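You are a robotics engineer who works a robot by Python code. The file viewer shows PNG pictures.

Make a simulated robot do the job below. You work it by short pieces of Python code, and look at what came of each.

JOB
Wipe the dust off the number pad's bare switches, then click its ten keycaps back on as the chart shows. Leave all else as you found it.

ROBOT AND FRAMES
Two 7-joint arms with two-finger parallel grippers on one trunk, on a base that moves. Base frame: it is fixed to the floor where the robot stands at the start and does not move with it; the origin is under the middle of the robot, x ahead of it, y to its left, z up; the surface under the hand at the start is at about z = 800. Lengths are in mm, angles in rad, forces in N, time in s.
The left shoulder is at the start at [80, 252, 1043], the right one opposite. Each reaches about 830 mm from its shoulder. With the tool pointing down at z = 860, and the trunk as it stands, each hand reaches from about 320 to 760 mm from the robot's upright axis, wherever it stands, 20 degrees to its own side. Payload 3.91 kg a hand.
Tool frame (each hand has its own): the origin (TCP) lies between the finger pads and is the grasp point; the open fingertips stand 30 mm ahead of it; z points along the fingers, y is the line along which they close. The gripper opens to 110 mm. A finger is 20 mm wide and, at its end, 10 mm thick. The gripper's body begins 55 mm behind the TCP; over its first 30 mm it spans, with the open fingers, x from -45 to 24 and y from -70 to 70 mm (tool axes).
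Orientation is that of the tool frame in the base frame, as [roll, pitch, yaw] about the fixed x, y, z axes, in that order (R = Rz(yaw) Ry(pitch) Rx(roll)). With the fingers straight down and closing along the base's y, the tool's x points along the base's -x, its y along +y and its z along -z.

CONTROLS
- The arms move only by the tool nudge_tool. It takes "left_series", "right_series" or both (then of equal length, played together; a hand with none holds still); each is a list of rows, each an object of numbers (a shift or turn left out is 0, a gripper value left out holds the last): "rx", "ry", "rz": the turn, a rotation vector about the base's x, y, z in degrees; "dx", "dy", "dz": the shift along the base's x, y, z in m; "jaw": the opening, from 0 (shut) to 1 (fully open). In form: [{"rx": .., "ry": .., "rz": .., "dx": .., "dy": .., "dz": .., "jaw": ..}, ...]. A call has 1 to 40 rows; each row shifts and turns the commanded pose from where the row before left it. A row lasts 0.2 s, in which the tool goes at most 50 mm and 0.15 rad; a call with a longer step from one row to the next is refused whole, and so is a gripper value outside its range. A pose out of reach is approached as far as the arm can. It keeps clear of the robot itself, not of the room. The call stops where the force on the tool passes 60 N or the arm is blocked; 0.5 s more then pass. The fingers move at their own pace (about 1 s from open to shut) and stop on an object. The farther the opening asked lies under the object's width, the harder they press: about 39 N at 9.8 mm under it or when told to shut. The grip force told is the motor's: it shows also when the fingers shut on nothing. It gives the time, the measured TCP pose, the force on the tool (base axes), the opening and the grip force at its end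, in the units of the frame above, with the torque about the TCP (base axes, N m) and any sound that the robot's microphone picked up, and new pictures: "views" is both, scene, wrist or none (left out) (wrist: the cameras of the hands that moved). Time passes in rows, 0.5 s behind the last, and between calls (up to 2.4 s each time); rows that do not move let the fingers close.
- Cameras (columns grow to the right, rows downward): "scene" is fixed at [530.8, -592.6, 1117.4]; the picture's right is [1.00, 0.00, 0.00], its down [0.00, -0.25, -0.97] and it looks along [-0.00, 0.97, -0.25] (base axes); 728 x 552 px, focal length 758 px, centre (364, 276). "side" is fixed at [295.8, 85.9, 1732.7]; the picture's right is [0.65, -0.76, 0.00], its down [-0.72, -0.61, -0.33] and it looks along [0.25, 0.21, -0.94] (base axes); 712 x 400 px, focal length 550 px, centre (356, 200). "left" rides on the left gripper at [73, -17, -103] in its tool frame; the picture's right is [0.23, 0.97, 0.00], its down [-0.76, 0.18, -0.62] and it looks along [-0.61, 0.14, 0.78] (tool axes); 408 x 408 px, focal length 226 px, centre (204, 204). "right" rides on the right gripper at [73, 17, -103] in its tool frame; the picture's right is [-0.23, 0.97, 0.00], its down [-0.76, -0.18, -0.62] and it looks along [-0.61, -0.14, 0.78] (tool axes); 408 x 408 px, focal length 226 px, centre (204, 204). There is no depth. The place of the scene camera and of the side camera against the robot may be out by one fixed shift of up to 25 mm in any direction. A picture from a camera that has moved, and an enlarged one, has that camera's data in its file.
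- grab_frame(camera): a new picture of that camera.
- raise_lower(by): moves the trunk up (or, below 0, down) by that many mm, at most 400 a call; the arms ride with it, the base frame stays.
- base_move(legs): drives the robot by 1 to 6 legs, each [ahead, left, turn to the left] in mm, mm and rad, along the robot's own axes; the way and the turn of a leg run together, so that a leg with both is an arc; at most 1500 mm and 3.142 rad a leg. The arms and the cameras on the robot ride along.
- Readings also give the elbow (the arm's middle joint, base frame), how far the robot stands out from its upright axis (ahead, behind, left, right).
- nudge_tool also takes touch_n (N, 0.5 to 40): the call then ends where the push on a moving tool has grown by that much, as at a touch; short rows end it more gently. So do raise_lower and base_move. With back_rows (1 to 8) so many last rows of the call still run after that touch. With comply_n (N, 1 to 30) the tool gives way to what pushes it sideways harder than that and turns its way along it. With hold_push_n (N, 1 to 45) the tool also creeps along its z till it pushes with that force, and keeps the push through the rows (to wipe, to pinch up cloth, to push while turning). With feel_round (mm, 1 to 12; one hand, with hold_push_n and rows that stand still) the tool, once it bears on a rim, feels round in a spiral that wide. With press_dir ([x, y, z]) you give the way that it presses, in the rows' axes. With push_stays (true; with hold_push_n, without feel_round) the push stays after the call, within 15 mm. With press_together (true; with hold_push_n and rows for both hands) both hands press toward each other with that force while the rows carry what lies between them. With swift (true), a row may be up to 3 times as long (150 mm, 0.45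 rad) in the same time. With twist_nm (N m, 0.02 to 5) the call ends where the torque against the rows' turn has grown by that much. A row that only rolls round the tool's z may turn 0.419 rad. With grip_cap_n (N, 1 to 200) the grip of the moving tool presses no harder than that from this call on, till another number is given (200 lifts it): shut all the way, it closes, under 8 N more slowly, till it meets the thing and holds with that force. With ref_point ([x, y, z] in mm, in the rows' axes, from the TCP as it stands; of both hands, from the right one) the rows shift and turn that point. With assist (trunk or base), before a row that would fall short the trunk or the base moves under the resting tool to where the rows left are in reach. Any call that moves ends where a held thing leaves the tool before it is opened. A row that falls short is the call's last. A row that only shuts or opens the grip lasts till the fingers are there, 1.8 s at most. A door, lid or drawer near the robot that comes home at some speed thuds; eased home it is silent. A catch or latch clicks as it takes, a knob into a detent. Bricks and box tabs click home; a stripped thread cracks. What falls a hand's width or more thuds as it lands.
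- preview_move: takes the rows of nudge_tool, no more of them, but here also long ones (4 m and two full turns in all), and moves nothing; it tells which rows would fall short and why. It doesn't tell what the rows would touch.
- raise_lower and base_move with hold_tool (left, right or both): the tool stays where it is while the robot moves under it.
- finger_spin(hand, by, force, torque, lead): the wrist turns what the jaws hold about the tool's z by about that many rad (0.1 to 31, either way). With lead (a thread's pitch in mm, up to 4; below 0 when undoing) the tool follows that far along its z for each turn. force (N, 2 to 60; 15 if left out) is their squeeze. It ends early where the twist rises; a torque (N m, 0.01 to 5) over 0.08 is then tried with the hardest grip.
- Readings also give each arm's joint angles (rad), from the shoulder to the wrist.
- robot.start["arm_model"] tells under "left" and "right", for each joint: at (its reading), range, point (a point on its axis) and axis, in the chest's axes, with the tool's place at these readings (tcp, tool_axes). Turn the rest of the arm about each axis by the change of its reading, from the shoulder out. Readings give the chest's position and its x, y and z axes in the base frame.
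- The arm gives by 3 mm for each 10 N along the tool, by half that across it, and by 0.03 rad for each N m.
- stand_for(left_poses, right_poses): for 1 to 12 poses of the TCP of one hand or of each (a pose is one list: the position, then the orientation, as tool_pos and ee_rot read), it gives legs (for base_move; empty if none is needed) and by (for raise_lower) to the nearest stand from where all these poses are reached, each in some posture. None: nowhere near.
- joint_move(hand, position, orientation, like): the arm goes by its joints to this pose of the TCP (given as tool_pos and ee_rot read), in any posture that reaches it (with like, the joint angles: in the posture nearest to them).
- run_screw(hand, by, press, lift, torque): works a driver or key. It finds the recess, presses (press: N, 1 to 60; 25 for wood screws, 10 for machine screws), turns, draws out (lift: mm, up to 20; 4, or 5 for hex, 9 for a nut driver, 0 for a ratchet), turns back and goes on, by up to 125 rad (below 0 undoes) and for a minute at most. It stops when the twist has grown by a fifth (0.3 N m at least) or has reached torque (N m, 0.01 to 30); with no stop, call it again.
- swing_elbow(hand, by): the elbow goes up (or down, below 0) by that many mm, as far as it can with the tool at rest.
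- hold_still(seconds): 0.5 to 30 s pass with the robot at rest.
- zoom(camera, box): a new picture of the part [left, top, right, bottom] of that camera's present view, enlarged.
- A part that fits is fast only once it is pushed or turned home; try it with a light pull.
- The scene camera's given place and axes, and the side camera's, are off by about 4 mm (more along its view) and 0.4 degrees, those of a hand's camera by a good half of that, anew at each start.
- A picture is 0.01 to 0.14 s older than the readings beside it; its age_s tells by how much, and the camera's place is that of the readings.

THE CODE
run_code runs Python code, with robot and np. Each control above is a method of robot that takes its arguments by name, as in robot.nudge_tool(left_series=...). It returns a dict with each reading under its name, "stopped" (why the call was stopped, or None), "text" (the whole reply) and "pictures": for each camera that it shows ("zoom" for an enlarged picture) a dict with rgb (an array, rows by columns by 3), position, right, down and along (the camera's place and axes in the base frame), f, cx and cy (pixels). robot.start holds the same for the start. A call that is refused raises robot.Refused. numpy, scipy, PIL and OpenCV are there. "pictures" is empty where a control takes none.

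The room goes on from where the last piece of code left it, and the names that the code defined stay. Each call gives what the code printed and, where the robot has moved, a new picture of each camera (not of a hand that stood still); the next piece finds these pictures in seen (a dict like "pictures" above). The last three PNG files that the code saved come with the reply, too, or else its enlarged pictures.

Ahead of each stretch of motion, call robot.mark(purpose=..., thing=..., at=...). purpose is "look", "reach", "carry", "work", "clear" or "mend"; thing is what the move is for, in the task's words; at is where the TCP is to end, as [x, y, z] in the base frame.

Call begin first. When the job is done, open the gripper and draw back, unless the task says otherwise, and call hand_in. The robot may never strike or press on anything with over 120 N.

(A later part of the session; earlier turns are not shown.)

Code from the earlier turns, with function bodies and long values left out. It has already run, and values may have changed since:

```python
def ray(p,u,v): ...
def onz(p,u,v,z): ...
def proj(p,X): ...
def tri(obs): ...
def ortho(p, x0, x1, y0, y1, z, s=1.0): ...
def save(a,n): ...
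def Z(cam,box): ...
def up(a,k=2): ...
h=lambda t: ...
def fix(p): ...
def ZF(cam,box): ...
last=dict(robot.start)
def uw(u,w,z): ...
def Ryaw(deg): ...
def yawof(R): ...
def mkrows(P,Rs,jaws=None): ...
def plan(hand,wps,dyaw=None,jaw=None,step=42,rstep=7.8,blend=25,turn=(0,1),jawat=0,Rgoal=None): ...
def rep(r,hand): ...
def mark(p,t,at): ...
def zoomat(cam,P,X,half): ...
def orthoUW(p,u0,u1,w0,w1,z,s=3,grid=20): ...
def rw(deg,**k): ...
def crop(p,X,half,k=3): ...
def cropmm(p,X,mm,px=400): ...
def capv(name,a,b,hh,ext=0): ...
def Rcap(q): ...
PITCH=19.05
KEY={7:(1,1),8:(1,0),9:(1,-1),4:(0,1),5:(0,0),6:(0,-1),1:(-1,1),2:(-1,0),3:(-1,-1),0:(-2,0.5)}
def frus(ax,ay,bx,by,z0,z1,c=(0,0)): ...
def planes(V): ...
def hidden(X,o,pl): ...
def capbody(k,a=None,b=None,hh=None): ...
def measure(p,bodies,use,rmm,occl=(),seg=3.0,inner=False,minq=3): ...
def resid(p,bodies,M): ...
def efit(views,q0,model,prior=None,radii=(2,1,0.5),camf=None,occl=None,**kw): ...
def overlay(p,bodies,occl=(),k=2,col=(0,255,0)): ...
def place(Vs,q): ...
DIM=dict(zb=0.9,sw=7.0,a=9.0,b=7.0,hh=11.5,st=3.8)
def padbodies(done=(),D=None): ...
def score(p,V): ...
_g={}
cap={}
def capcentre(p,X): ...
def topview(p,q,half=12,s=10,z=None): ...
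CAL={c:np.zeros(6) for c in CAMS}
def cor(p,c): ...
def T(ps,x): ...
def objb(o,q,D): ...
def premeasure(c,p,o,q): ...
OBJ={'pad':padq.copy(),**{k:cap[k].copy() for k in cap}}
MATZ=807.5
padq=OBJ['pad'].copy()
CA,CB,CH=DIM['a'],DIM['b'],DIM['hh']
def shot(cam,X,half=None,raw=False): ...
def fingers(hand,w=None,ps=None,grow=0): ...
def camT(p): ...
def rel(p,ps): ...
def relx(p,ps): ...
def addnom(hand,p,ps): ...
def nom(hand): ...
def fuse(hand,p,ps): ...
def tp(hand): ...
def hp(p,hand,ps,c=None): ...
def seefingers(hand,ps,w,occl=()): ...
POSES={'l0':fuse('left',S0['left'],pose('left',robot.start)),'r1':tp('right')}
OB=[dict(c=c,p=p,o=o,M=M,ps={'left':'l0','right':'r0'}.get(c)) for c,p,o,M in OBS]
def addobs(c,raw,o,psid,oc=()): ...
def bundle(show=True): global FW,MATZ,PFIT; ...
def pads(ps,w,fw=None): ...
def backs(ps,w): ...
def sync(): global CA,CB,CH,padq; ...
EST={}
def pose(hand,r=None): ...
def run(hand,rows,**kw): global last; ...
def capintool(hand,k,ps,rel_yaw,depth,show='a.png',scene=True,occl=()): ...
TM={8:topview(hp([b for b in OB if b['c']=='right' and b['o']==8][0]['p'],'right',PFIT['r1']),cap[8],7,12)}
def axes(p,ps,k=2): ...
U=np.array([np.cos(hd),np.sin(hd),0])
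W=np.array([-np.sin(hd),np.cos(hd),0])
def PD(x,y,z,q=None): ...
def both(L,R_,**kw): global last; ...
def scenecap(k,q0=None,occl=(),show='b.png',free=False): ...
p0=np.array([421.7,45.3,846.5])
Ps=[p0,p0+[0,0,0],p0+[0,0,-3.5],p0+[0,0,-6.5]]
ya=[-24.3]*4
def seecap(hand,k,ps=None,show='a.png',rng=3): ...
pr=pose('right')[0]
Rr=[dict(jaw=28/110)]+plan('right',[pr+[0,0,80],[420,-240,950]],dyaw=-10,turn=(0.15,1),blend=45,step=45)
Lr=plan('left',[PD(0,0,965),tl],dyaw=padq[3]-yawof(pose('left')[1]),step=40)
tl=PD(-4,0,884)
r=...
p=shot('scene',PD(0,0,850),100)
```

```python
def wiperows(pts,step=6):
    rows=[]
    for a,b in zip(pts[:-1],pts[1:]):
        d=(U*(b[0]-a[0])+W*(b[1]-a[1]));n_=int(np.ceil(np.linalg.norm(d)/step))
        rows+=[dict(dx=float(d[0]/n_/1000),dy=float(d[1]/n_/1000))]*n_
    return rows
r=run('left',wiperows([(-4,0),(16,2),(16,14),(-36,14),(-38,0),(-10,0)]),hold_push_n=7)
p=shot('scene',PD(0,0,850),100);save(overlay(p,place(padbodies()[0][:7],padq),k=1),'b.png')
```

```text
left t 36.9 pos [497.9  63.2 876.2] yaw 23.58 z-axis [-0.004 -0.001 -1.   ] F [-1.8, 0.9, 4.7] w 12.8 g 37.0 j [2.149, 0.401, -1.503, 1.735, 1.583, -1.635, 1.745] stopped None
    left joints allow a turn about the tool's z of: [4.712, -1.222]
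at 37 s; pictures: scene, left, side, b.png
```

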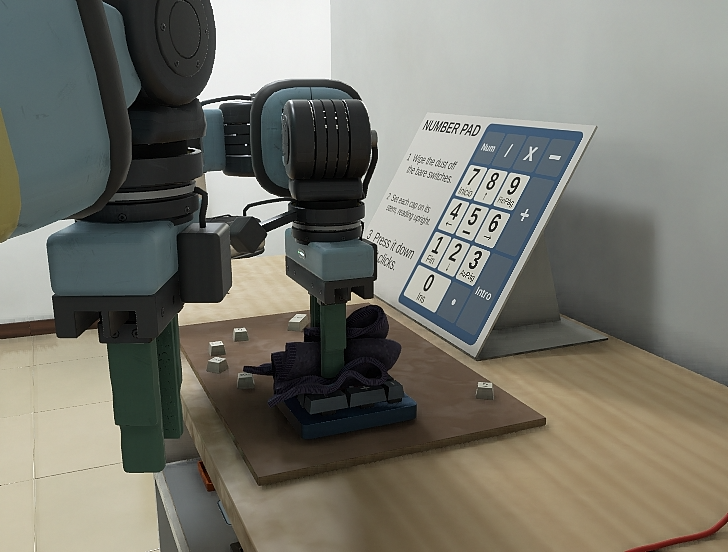

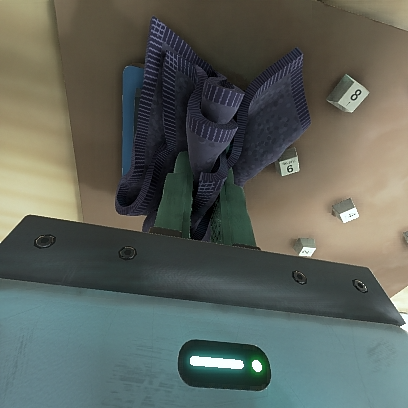

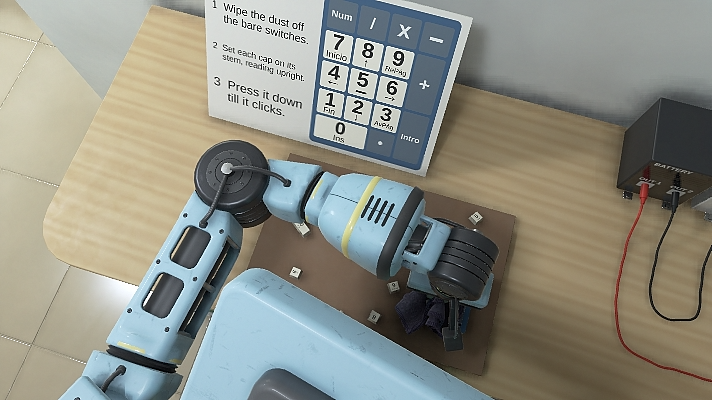

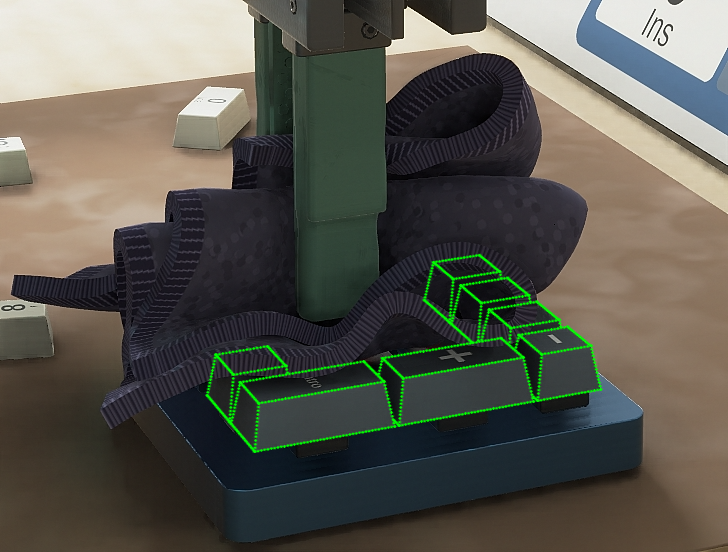

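```python
r=run('left',wiperows([(-10,0),(-20,-16),(19,-16),(19,-4),(-24,-6),(-40,4),(-24,18),(10,18)],6.5),hold_push_n=8)
if not r['stopped']:
    pl=pose('left')[0];tl=PD(10,105,962)
    mark('carry','cloth',tl)
    r=run('left',plan('left',[[pl[0],pl[1],960],tl],step=32,blend=25))
    p=shot('side',PD(-5,0,828),59);save(up(p['rgb']),'a.png')
    p=shot('scene',PD(0,0,835),60);save(up(p['rgb']),'b.png')
```

```text
left t 43.4 pos [508.9  88.6 871.1] yaw 23.70 z-axis [-0.006 -0.002 -1.   ] F [-4.7, 1.9, 7.9] w 12.8 g 36.6 j [2.112, 0.457, -1.471, 1.73, 1.555, -1.658, 1.684] stopped None
    left joints allow a turn about the tool's z of: [4.538, -1.222]
left t 45.3 pos [477.8 165.4 958.1] yaw 23.70 z-axis [-0.004 -0.003 -1.   ] F [0.6, 0.0, -0.3] w 12.8 g 36.4 j [2.288, 0.689, -1.424, 1.901, 1.754, -1.754, 1.649] stopped None
    left joints allow a turn about the tool's z of: [4.538, -1.396]
at 46 s; pictures: scene, left, side, a.png, b.png
```

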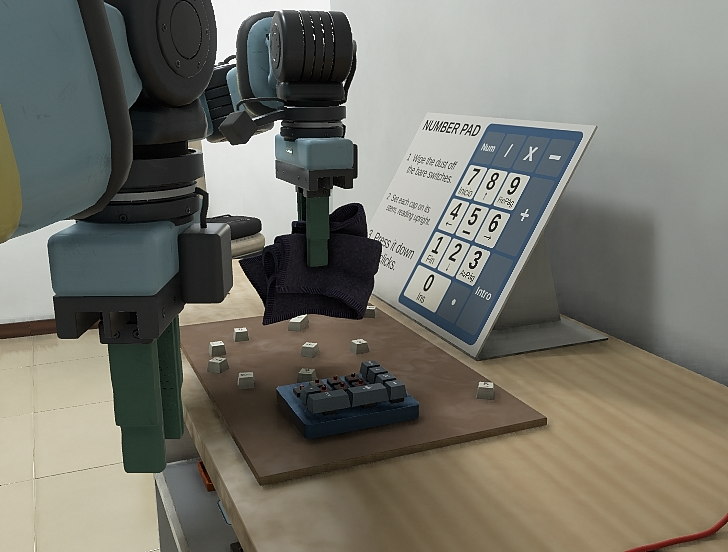

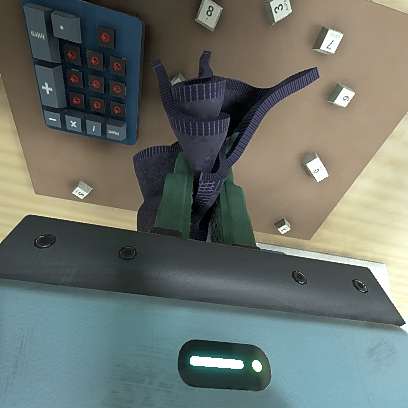

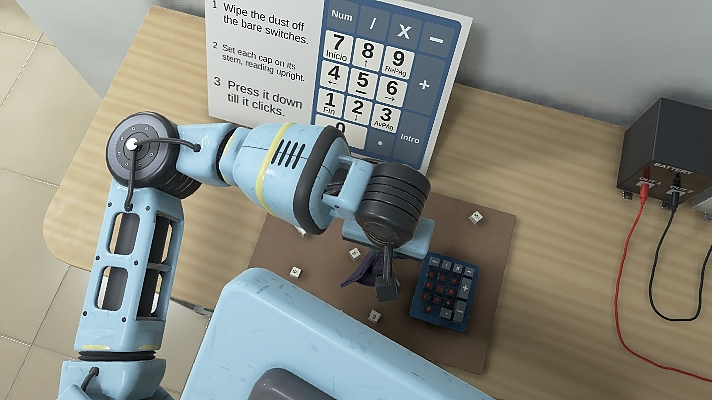

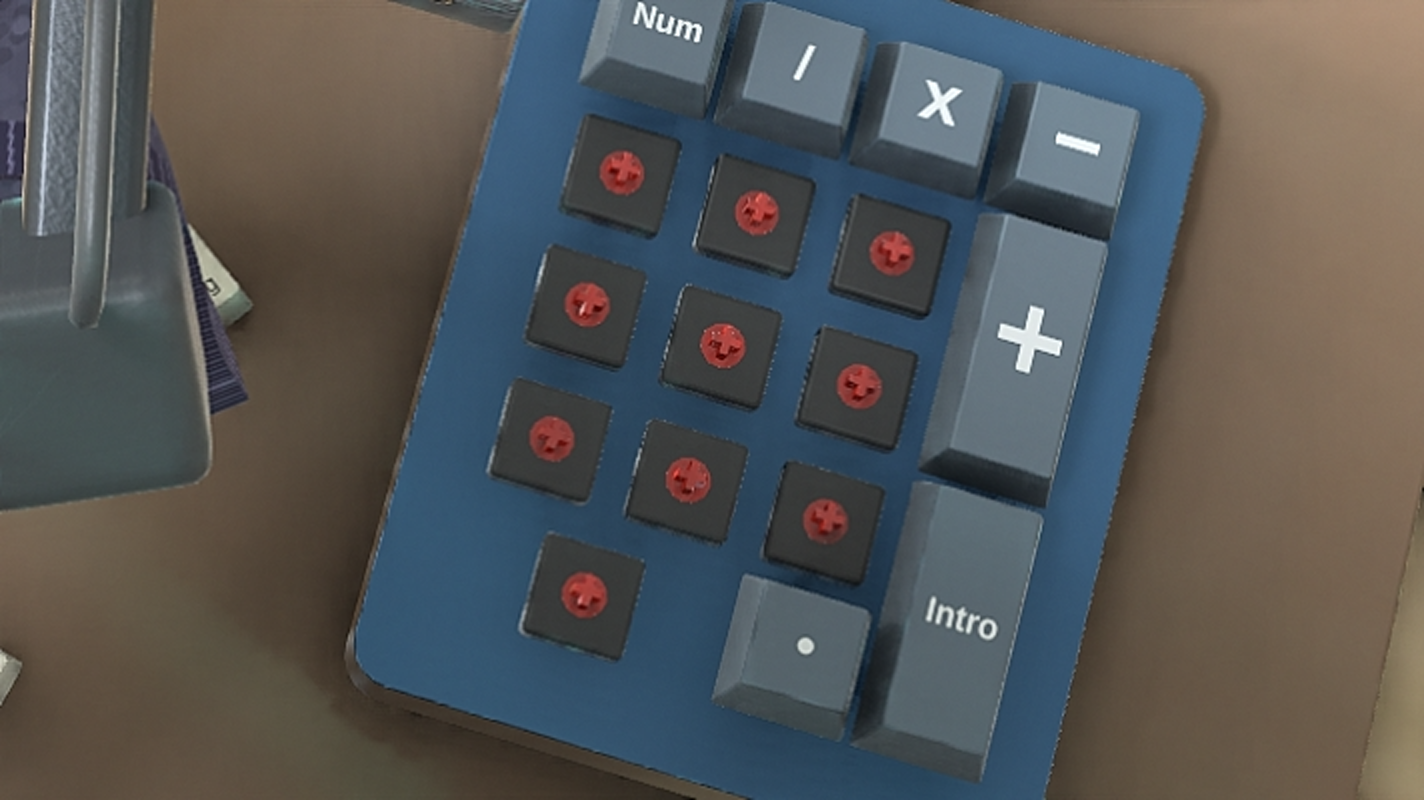

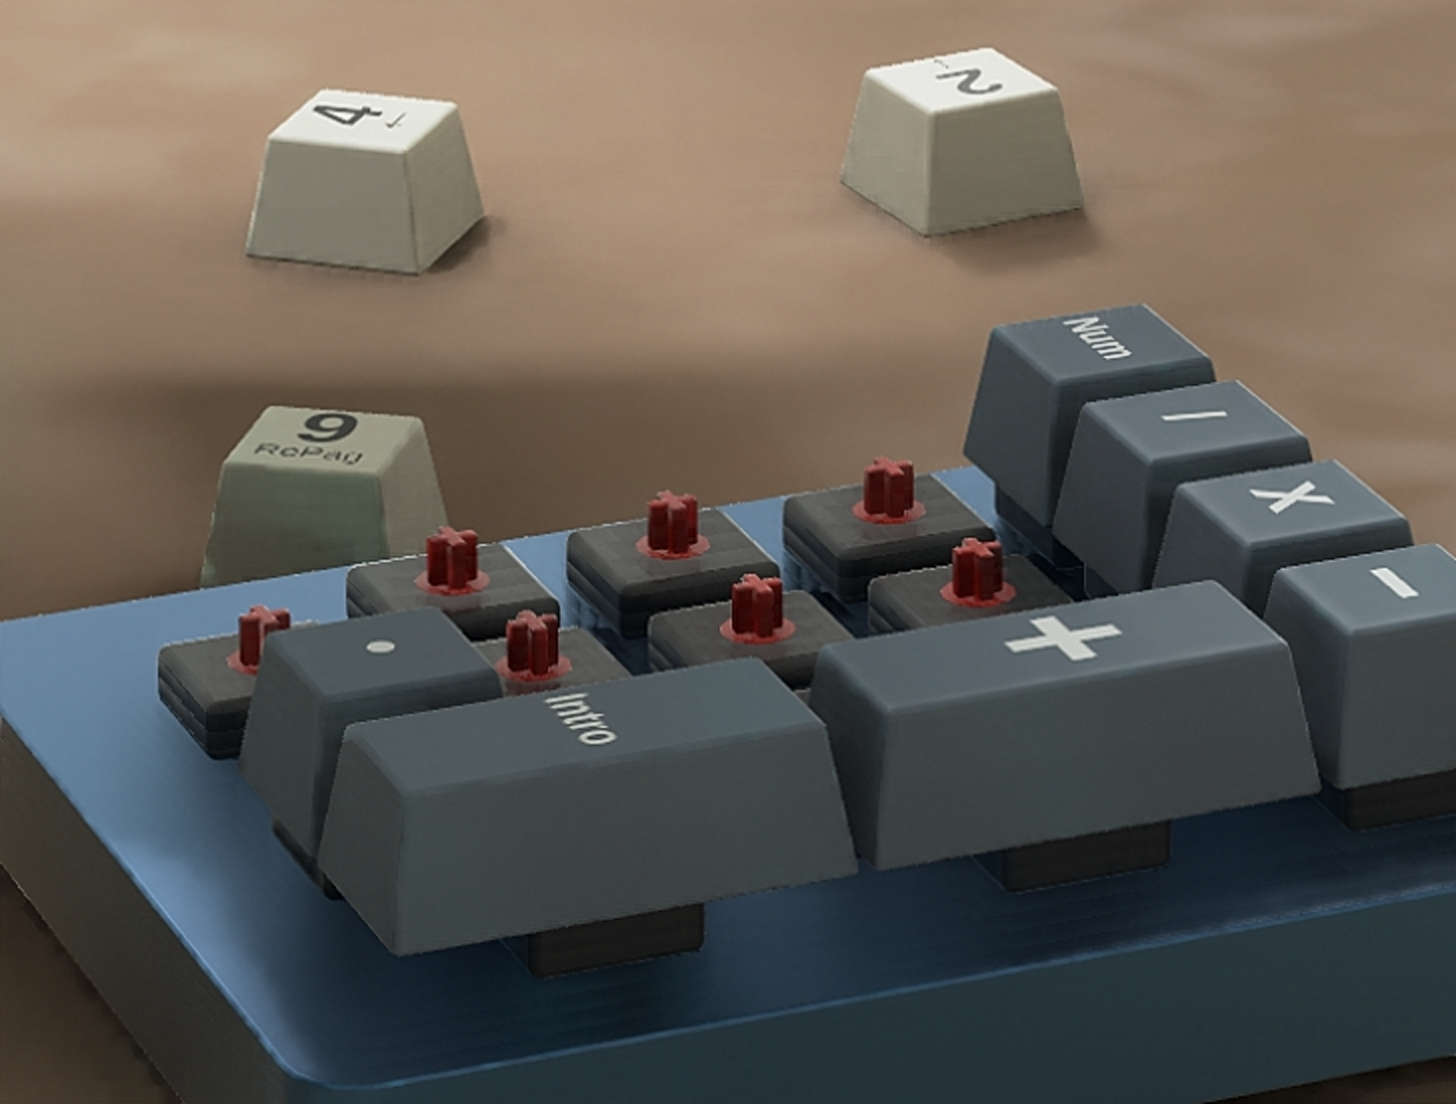

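```python
POSES['l1']=tp('left');OBJ['pad2']=padq+[2,0.5,0,0,0,0]
x,st,_=efit([shot('side',PD(5,-5,832),70)],OBJ['pad2'][[0,1,3]],lambda x,i:objb('pad',np.array([x[0],x[1],padq[2],x[2],0,0]),DIM),radii=(3,1.5,.6));print(x,st);OBJ['pad2'][[0,1,3]]=x
addobs('side',shot('side',PD(5,-5,832),70,raw=True),'pad2',None);addobs('scene',shot('scene',PD(5,-10,835),60,raw=True),'pad2',None)
raw=shot('left',PD(0,-10,830),62,raw=True);addobs('left',raw,'pad2','l1')
save(up(np.clip(raw['rgb']*1.9,0,255).astype(np.uint8),3),'a.png')
for k in (6,0,1,5): addobs('left',shot('left',cap[k][:3]+[0,0,6],34,raw=True),k,'l1')
for k in (3,7):
    q,p=seecap('left',k,POSES['l1'],None,6);OBJ[k]=q
    addobs('left',shot('left',q[:3]+[0,0,6],34,raw=True),k,'l1');addobs('scene',shot('scene',q[:3]+[0,0,6],raw=True),k,None)
c8=cap[8].copy();bundle();sync();padq=OBJ['pad2'].copy();cap[8]=c8
cap[8]=scenecap(8,show=None)
```

```text
[511.37733262  66.71367125  23.30117296] [(132, 0.054)]
side pad2 [ 0. -0.  0.] [(134, 0.05)]
scene pad2 [-0.05  0.    0.  ] [(104, 0.043)]
left pad2 [ 0.57 -0.41 -0.03] [(106, 0.037)]
left 6 [-0.04  0.14  0.03] [(19, 0.037)]
left 0 [ 0.23  0.11 -0.09] [(29, 0.032)]
left 1 [ 0.26 -0.02 -0.33] [(18, 0.019)]
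left 5 [0.36 0.54 0.37] [(19, 0.04)]
cap 3 [370.58 164.54 -24.29] moved by [0.32 0.83 0.07] [(14, 0.01)]
left 3 [-0.02 -0.02  0.09] [(11, 0.02)]
scene 3 [ 0.54  0.08 -0.07] [(18, 0.055)]
cap 7 [359.67 217.27  22.15] moved by [-3.41  4.41  0.8 ] [(31, 0.028)]
left 7 [ 0.01 -0.01  0.02] [(19, 0.018)]
scene 7 [ 0.42  0.06 -0.17] [(18, 0.028)]
scene [ 2.22  0.73 -6.8   0.17 -0.24  0.11]
side [-1.22  4.68  3.1   0.27  0.01 -0.19]
left [ 1.35 -1.   -0.69 -0.13  0.04  0.12]
right [0.59 0.55 1.48 0.2  0.22 0.01]
{'zb': 0.41, 'sw': 7.0, 'a': 8.95, 'b': 6.92, 'hh': 11.66, 'st': 3.8} mat 807.57 fw 9.71 rms 0.42
{'l0': array([0.02, 0.1 , 0.36]), 'r1': array([-0.35,  0.03,  0.46]), 'r0': array([-0.01,  0.01, -0.29]), 'l1': array([ 0.33, -0.11,  0.26])}
pad [508.77  65.97 828.02  23.57] [('scene', 0.02), ('side', 0.06), ('left', 0.08), ('right', 0.06)]
0 [445.26 315.88 807.57 -12.32] [('side', 0.05), ('left', 0.06), ('left', 0.06)]
1 [537.89 361.31 807.57  -9.41] [('scene', 0.07), ('side', 0.06), ('left', 0.11), ('left', 0.04)]
2 [524.8  224.08 807.57 -61.16] [('scene', 0.08), ('side', 0.08), ('left', 0.02)]
4 [467.8  212.81 807.57 162.85] [('scene', 0.05), ('side', 0.03), ('left', 0.07)]
5 [653.66  93.75 807.57  79.53] [('scene', 0.05), ('side', 0.11), ('left', 0.15)]
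6 [378.61 267.5  807.57 106.76] [('scene', 0.11), ('side', 0.05), ('left', 0.08), ('left', 0.19)]
8 [421.92  46.04 807.57 155.11] [('scene', 0.08), ('side', 0.16), ('left', 0.15), ('right', 0.06)]
9 [467.   126.63 807.57  57.8 ] [('side', 0.11), ('left', 0.06), ('right', 0.04)]
pad2 [511.13  66.85 828.02  23.3 ] [('side', 0.07), ('scene', 0.04), ('left', 0.08)]
3 [370.57 164.37 807.57 -23.67] [('left', 0.06), ('scene', 0.11)]
7 [359.54 217.26 807.57  22.5 ] [('left', 0.06), ('scene', 0.14)]
None  [('scene', 0.06)]
scene cap 8 [408.92 119.77 189.93] [-0.58 -0.73 -0.07] [(31, 0.029)]
at 46 s; pictures: a.png
```

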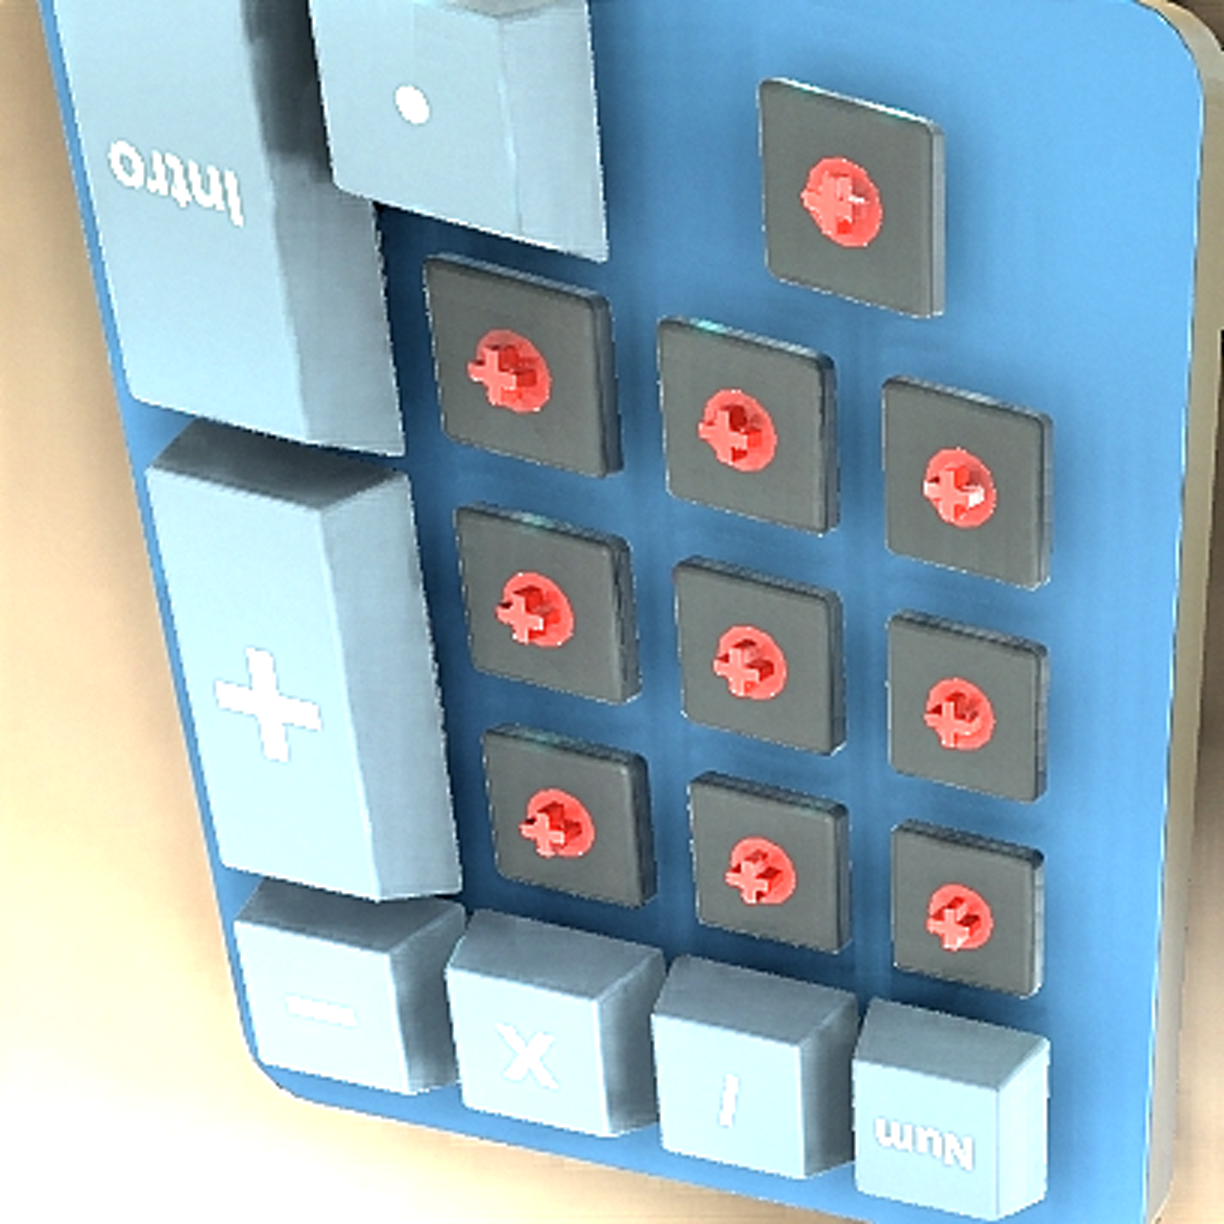

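```python
tl=uw(738,421,852)
mark('carry','cloth',tl)
rows=plan('left',[uw(610,400,975),uw(738,442,945),uw(738,428,885)],dyaw=-66.6-yawof(pose('left')[1]),blend=45,turn=(0,.8))
rows+=[dict(dx=float(-W[0]*.0023),dy=float(-W[1]*.0023),dz=-d/1000) for d in (15,11,7)]
print(robot.preview_move(left_series=rows)['text'])
r=run('left',rows)
```

```text
every row is in reach
left t 50.0 pos [510.3 681.3 853.2] yaw -66.67 z-axis [-0.002 -0.002 -1.   ] F [0.4, 0.8, 2.7] w 12.7 g 35.6 j [2.054, 1.187, -1.398, 0.846, 1.492, -1.611, -1.51] stopped None
    left joints allow a turn about the tool's z of: [1.396, -4.363]
at 50 s; pictures: scene, left, side
```

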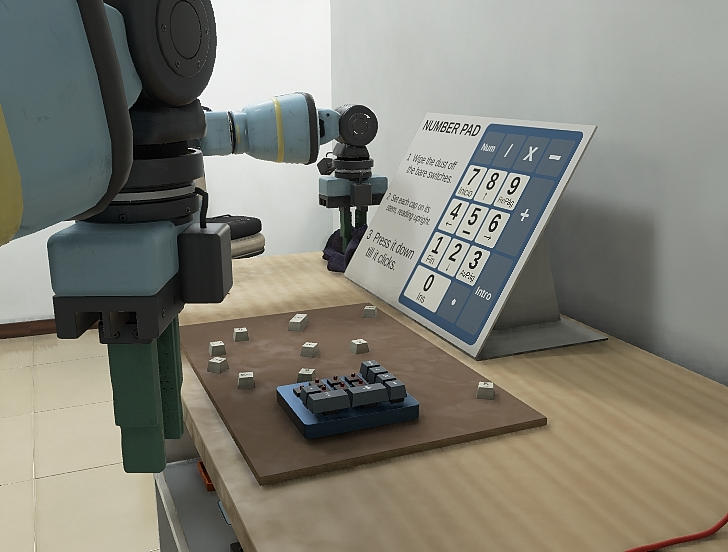

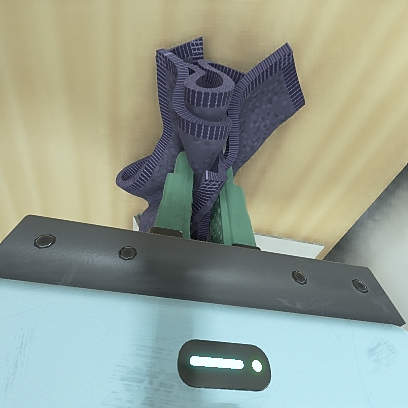

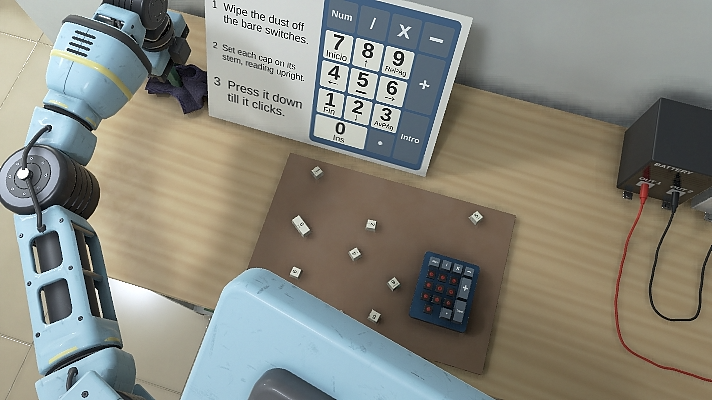

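```python
pl=pose('left')[0]
mark('clear','cloth',pl+[0,0,90])
r=run('left',[dict(dz=-.003,jaw=.3),dict(dz=-.003,jaw=.5),dict(dz=-.002,jaw=.7),dict(jaw=.8),dict(dz=.012),dict(dz=.028),dict(dz=.03,dx=-.005),dict(dz=.018,dx=-.012,dy=-.004)])
```

```text
left t 52.2 pos [491.1 678.1 932.7] yaw -66.84 z-axis [-0.    -0.003 -1.   ] F [0.2, 0.7, 1.3] w 88.0 g 0.1 j [2.243, 1.241, -1.412, 0.939, 1.45, -1.787, -1.48] stopped None
    left joints allow a turn about the tool's z of: [1.396, -4.363]
at 52 s; pictures: scene, left, side
```

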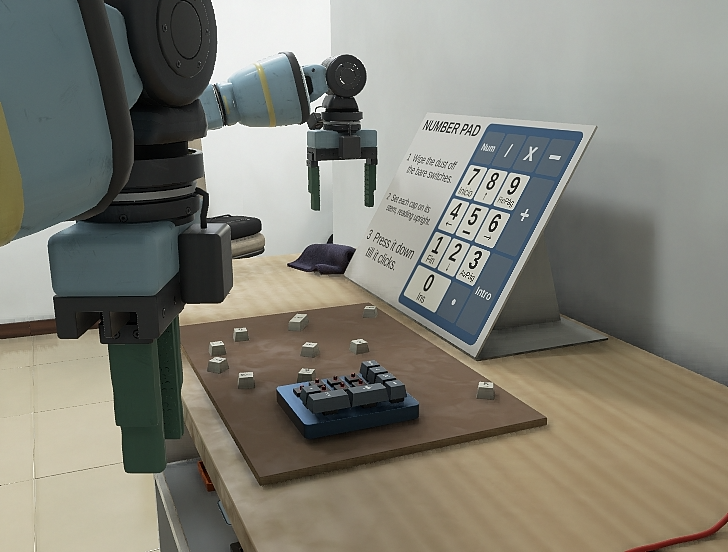

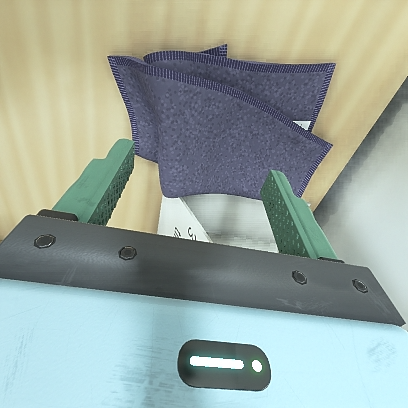

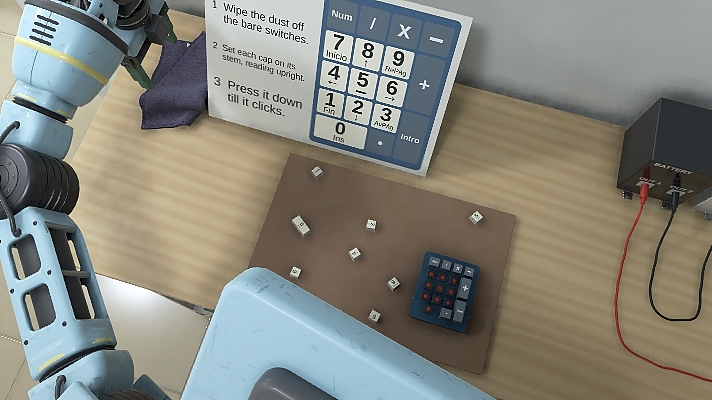

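```python
tgt=np.r_[cap[0][:2],860]
mark('reach','keycap 0',np.r_[cap[0][:2],841])
r=run('left',plan('left',[tgt+[0,0,55],tgt],dyaw=cap[0][3]-90-yawof(pose('left')[1]),jaw=26,blend=40,turn=(0,.85)))
POSES['l2']=tp('left');w=last['left_gripper_width']
addobs('left',shot('left',cap[0][:3]+[0,0,6],50,raw=True),0,'l2',fingers('left',ps=POSES['l2'],grow=1))
raw,M,x,st,im=seefingers('left',POSES['l2'],w);print(x,st);save(im,'b.png');OB.append(dict(c='scene',p=raw,o=None,M=M,ps='l2',w=w))
q,p=seecap('left',0,POSES['l2']);print(POSES['l2'][0])
save(overlay(p,place([capbody(0)],q)+pads(POSES['l2'],w),backs(POSES['l2'],w)),'a.png')
```

```text
left t 55.1 pos [445.8 313.5 860.1] yaw -102.31 z-axis [ 0.002  0.004 -1.   ] F [-0.2, -0.1, 0.3] w 26.3 g 0.0 j [2.065, 1.154, -1.449, 2.101, 1.557, -1.627, -0.841] stopped None
    left joints allow a turn about the tool's z of: [2.094, -3.84]
left 0 [ 0.3   0.13 -0.08] [(31, 0.011)]
[ 0.04774986 -0.0365715 ] [(14, 0.091)]
cap 0 [445.53 315.55 -12.37] moved by [ 0.27 -0.33 -0.05] [(45, 0.018)]
[446.02065782 313.70830015 860.21089659]
at 55 s; pictures: scene, left, side, b.png, a.png
```

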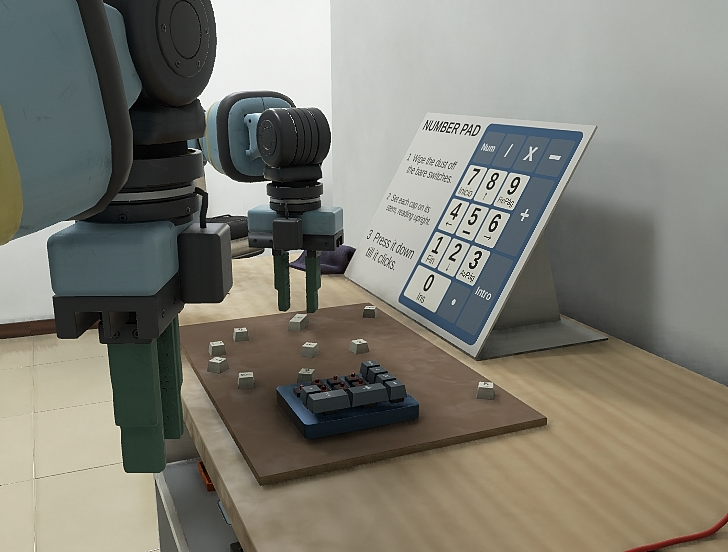

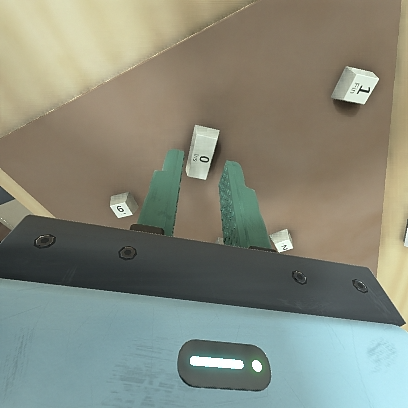

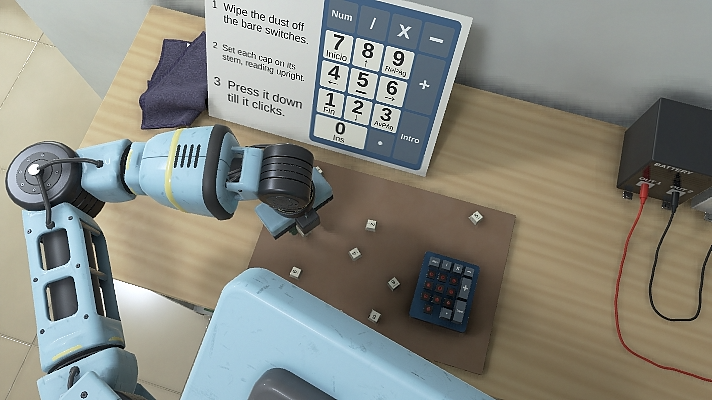

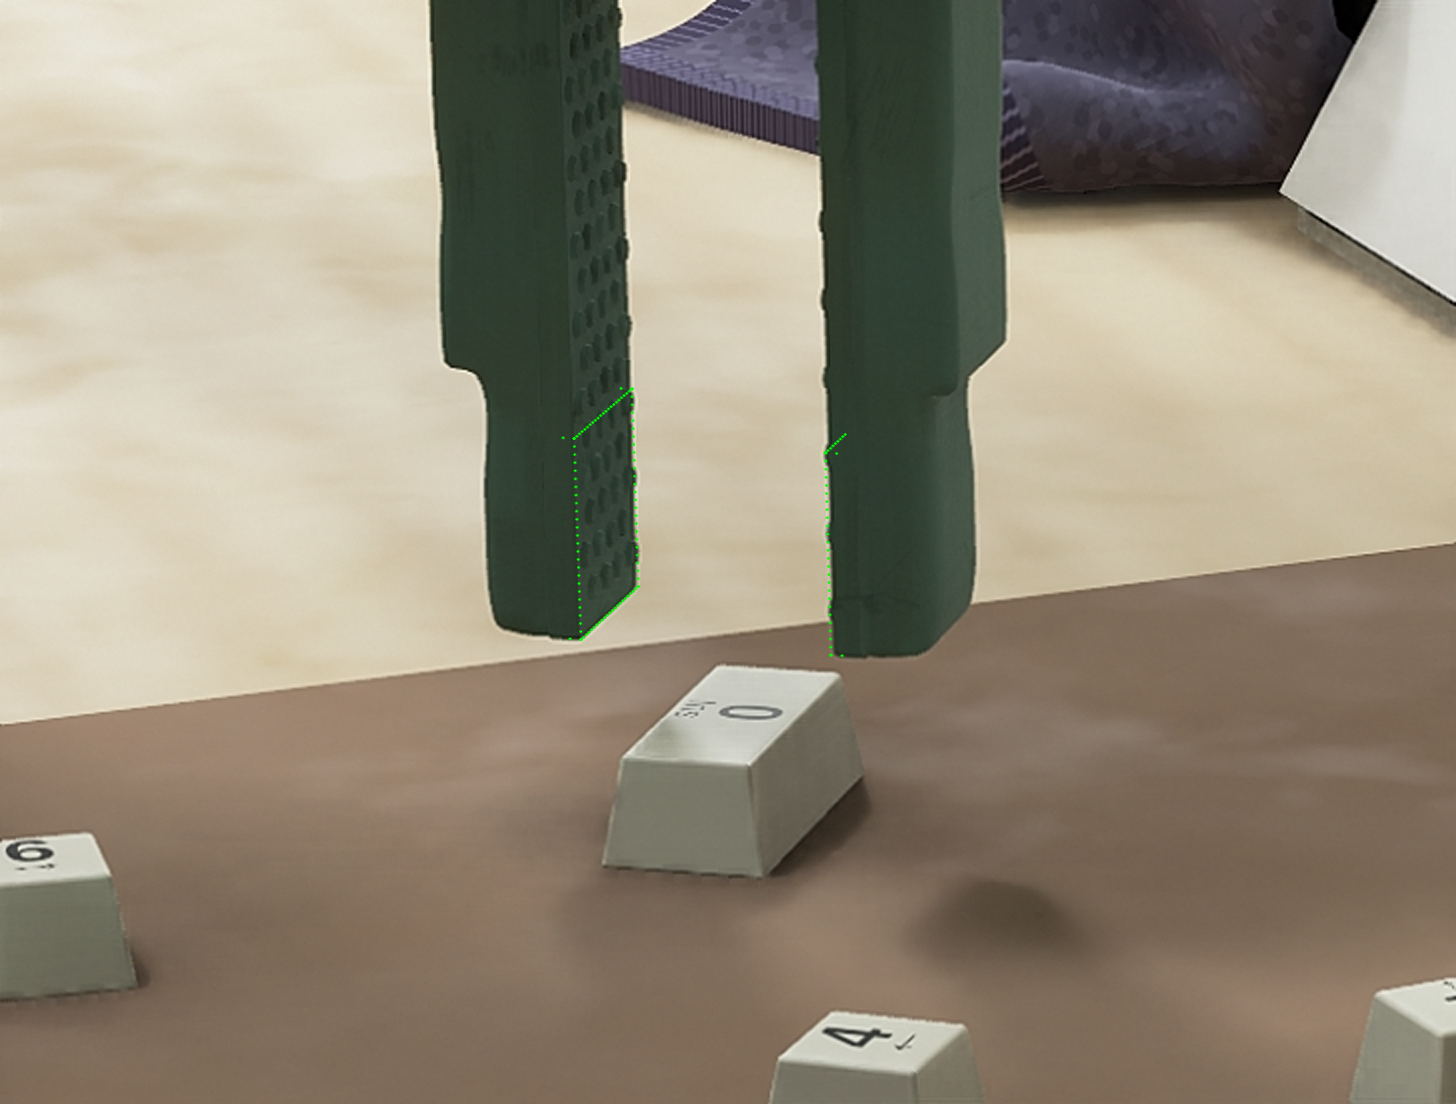

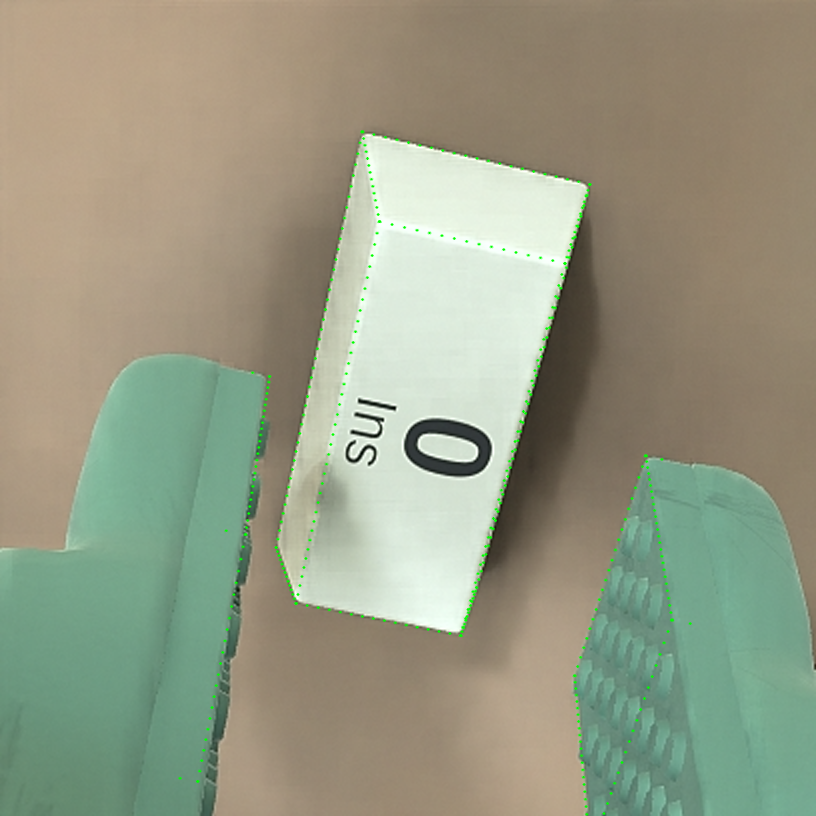

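```python
cap[0]=q;TM[0]=topview(p,q,7,12);EST['left']=POSES['l2']
tgt=np.r_[cap[0][:2],MATZ+CH-8+30]
r=run('left',plan('left',[tgt],Rgoal=Ryaw(cap[0][3]-90),step=10)+[dict(jaw=0),{},{},{}],grip_cap_n=12)
print(r['text'][:330])
def sceneview(hand,k,q,name='b.png',mm=28):
    ps=tp(hand);w=last[hand+'_gripper_width'];p=shot('scene',q[:3]+[0,0,12])
    save(overlay(cropmm(p,q[:3]+[0,0,10],mm,400),place([capbody(k)],q)+pads(ps,w),backs(ps,w)),name);print('tcp',ps[0].round(2))
sceneview('left',0,q)
```

```text
left t 57.6 pos [445.5 315.3 840.5] yaw -102.25 z-axis [-0.006 -0.005 -1.   ] F [-1.0, 1.0, -0.3] w 16.4 g 10.5 j [2.023, 1.161, -1.463, 2.094, 1.529, -1.587, -0.857] stopped None
    left joints allow a turn about the tool's z of: [2.094, -3.84]
clock: 57.6
left_tool_pos: [445.5, 315.3, 840.5]
left_ee_rot: [-3.137, 0.006, 1.357]
left_ft_force: [-1.0, 1.0, -0.3]
left_mean force: [-0.02, -0.2, 0.28]
left_wrist_torque: [-0.02, 0.02, 0.0]
left_gripper_width: 16.4
left_gripper_force: 10.5
left_joint angles: [2.023, 1.161, -1.463, 2.094, 1.529, -1.587, -0.857]
left_elbow: [23
tcp [445.38 315.19 839.94]
at 58 s; pictures: scene, left, side, b.png
```

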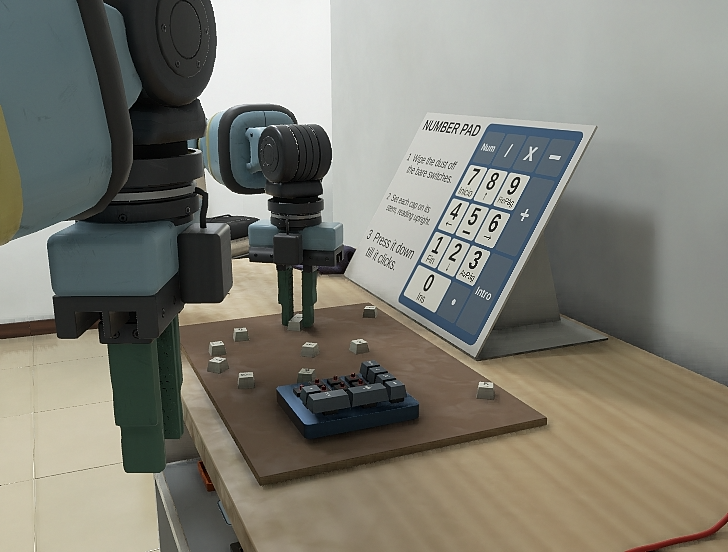

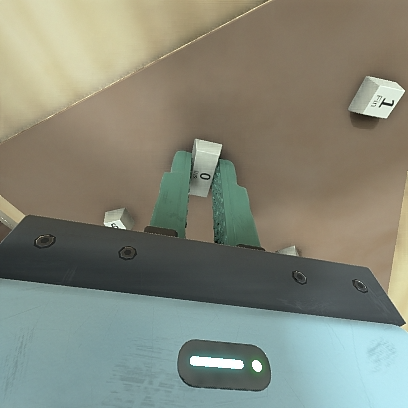

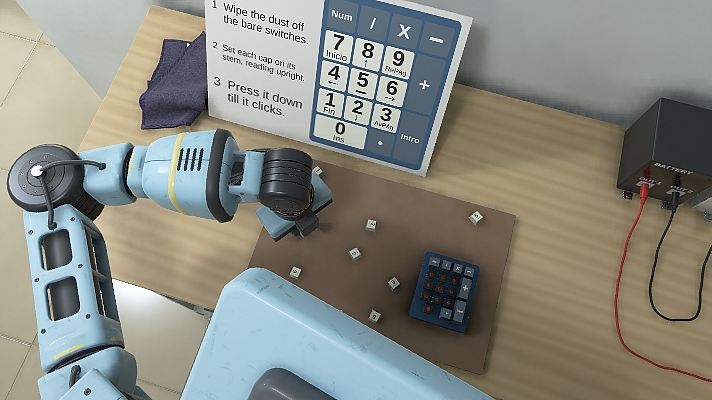

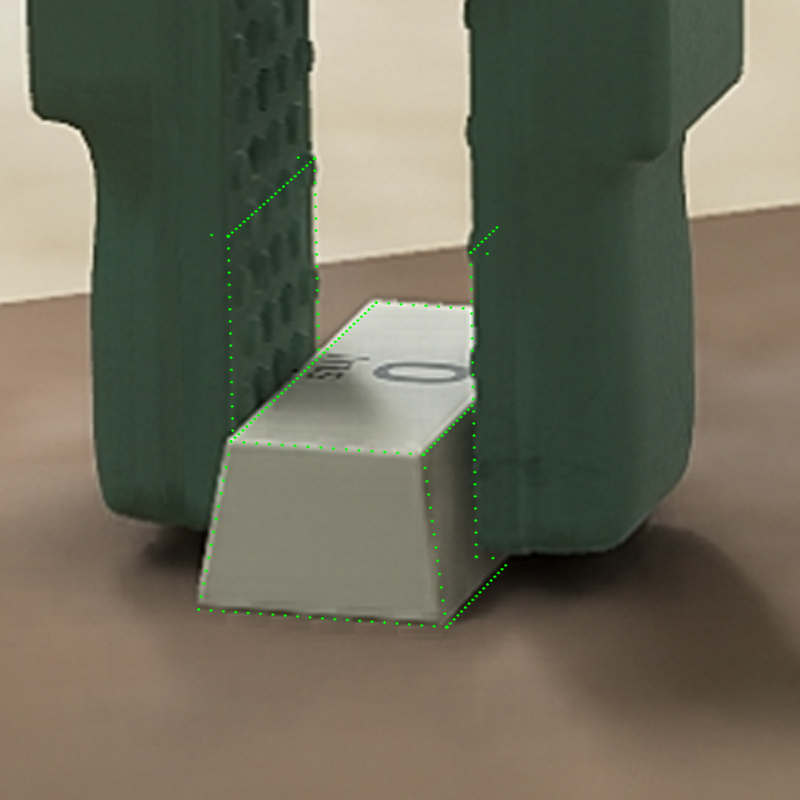

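```python
def stem(k,z,q=None): return PD(KEY[k][0]*PITCH,KEY[k][1]*PITCH,z,q)
mark('carry','keycap 0',stem(0,864))
r=run('left',[dict(dz=.005),dict(dz=.01),dict(dz=.008,dy=-.002)])
sceneview('left',0,q+[0,-2,23,0,0,0])
```

```text
left t 58.7 pos [446.  314.7 863.1] yaw -102.42 z-axis [-0.006 -0.004 -1.   ] F [0.1, 0.5, -0.9] w 16.4 g 10.6 j [2.056, 1.157, -1.429, 2.096, 1.571, -1.635, -0.85] stopped None
    left joints allow a turn about the tool's z of: [2.094, -3.84]
tcp [445.65 314.88 863.  ]
at 59 s; pictures: scene, left, side, b.png
```

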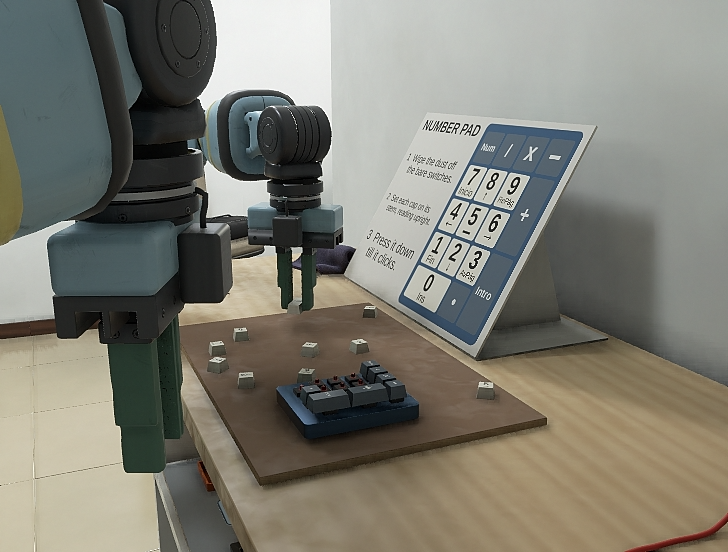

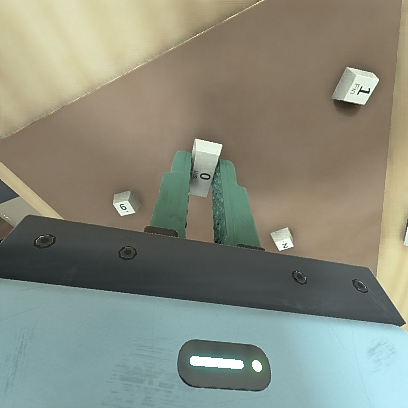

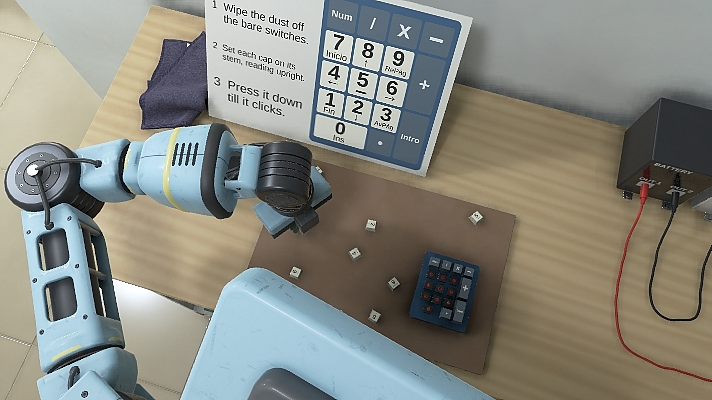

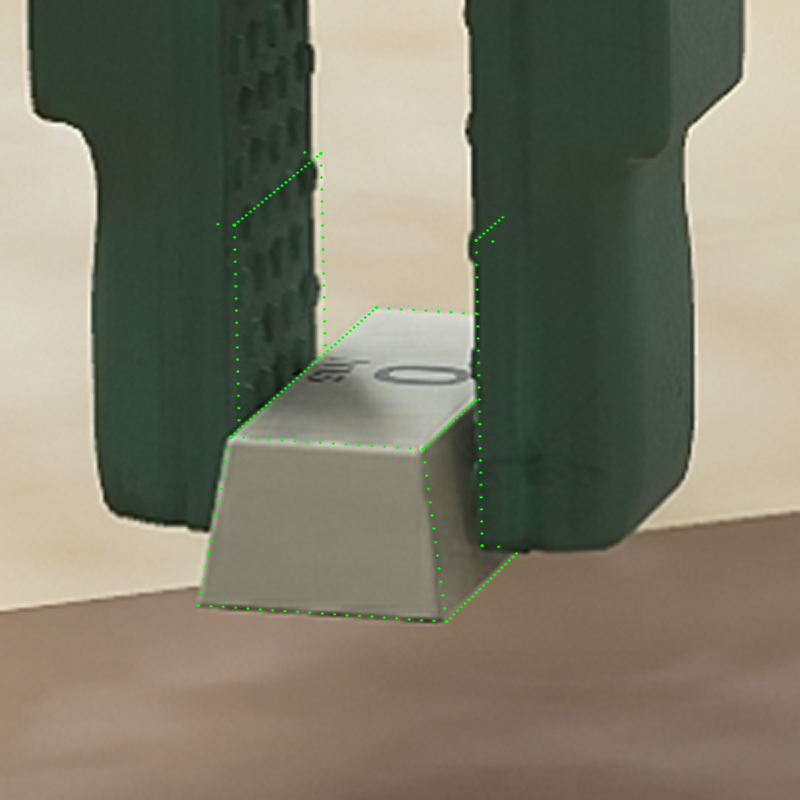

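```python
DONE=[]
DIM['sw']=6.65
def align(hand,k,rel_yaw,zc_,show=True,c0=None):
    """fit tool, held cap and pad together; zc_: tool z of the cap's foot"""
    global padq
    ps=tp(hand);w=last[hand+'_gripper_width'];c=T(ps,(0,0,zc_) if c0 is None else c0)
    raws=[shot(hand,c+[0,0,6],50 if k==0 else 36,raw=True),shot(hand,PD(5,-8,833),95,raw=True),shot('scene',(PD(5,-10,838)+c)/2,60,raw=True)]
    q0=np.r_[0,0,0,0,0,0,yawof(ps[1])+rel_yaw,0,0,0,0,0]
    tool=lambda x:(ps[0]+x[:3],ps[1]);cq=lambda x:np.r_[c+x[:3]+x[3:6],x[6:9]];pq=lambda x:padq+[x[9],x[10],0,x[11],0,0]
    PB,n_=padbodies(DONE);keys=list(KEY);usec=list(range(7))+[7+keys.index(d) for d in DONE]
    def model(x,i):
        B=place(PB,pq(x))+place([capbody(k)],cq(x));m=len(B)-1
        B+=fingers(hand,w+0.6,tool(x),grow=0.4)
        return B,([m]+usec if i!=1 else list(range(n_)))
    camf=lambda x,i:hp(raws[i],hand,tool(x)) if i<2 else cor(raws[i],CAL['scene'])
    pr=np.array([.2,.2,.2,.05,.05,.1,.03,.03,.03,.1,.1,.2])
    x,st,Ms=efit(raws,q0,model,prior=pr,radii=(1.8,1,.6,.4),camf=camf,seg=2.5)
    padq=pq(x);C=cq(x);tl=tool(x);EST[hand]=tl;x[9:]=0
    e=Rcap(padq).T@(C[:3]-stem(k,padq[2]+DIM['zb']))
    print('fit',st,'tool shift',x[:3].round(2),'pad',padq[:4].round(2),'\n cap in tool',(tl[1].T@(C[:3]-tl[0])).round(2),'tilt',C[4:].round(2),'| off seat (up,left,z)',e.round(2),'yaw off %.2f'%((C[3]-padq[3]+180)%360-180))
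    if show:
        ims=[]
        for i in range(3):
            B,_=model(x,i);p=camf(x,i)
            if i==2: p=cropmm(p,C[:3],34,408)
            ims.append(overlay(p,B[:-5],B[-5:])[:814,:814])
        save(np.hstack([ims[0],ims[2]]),'a.png')
        if show==2: save(ims[1],'b.png')
    return C,e
tgt=stem(0,876)
r=run('left',plan('left',[[448,290,892],stem(0,897),tgt],dyaw=padq[3]-cap[0][3],blend=20,turn=(0,.9),step=36))
C,e=align('left',0,90,32.6,2)
```

```text
left t 61.2 pos [471.7  60.5 876.4] yaw -66.73 z-axis [ 0.003  0.005 -1.   ] F [-0.2, 0.9, -0.1] w 16.4 g 10.9 j [2.138, 0.414, -1.491, 1.838, 1.574, -1.649, 0.258] stopped None
    left joints allow a turn about the tool's z of: [3.142, -2.618]
fit [(30, 0.069), (154, 0.06), (131, 0.03)] tool shift [-0.28  0.93  1.06] pad [511.21  66.89 828.02  23.26] 
 cap in tool [-0.26  0.19 33.72] tilt [1.52 0.25] | off seat (up,left,z) [-0.5   0.74 14.91] yaw off 0.37
at 61 s; pictures: scene, left, side, a.png, b.png
```

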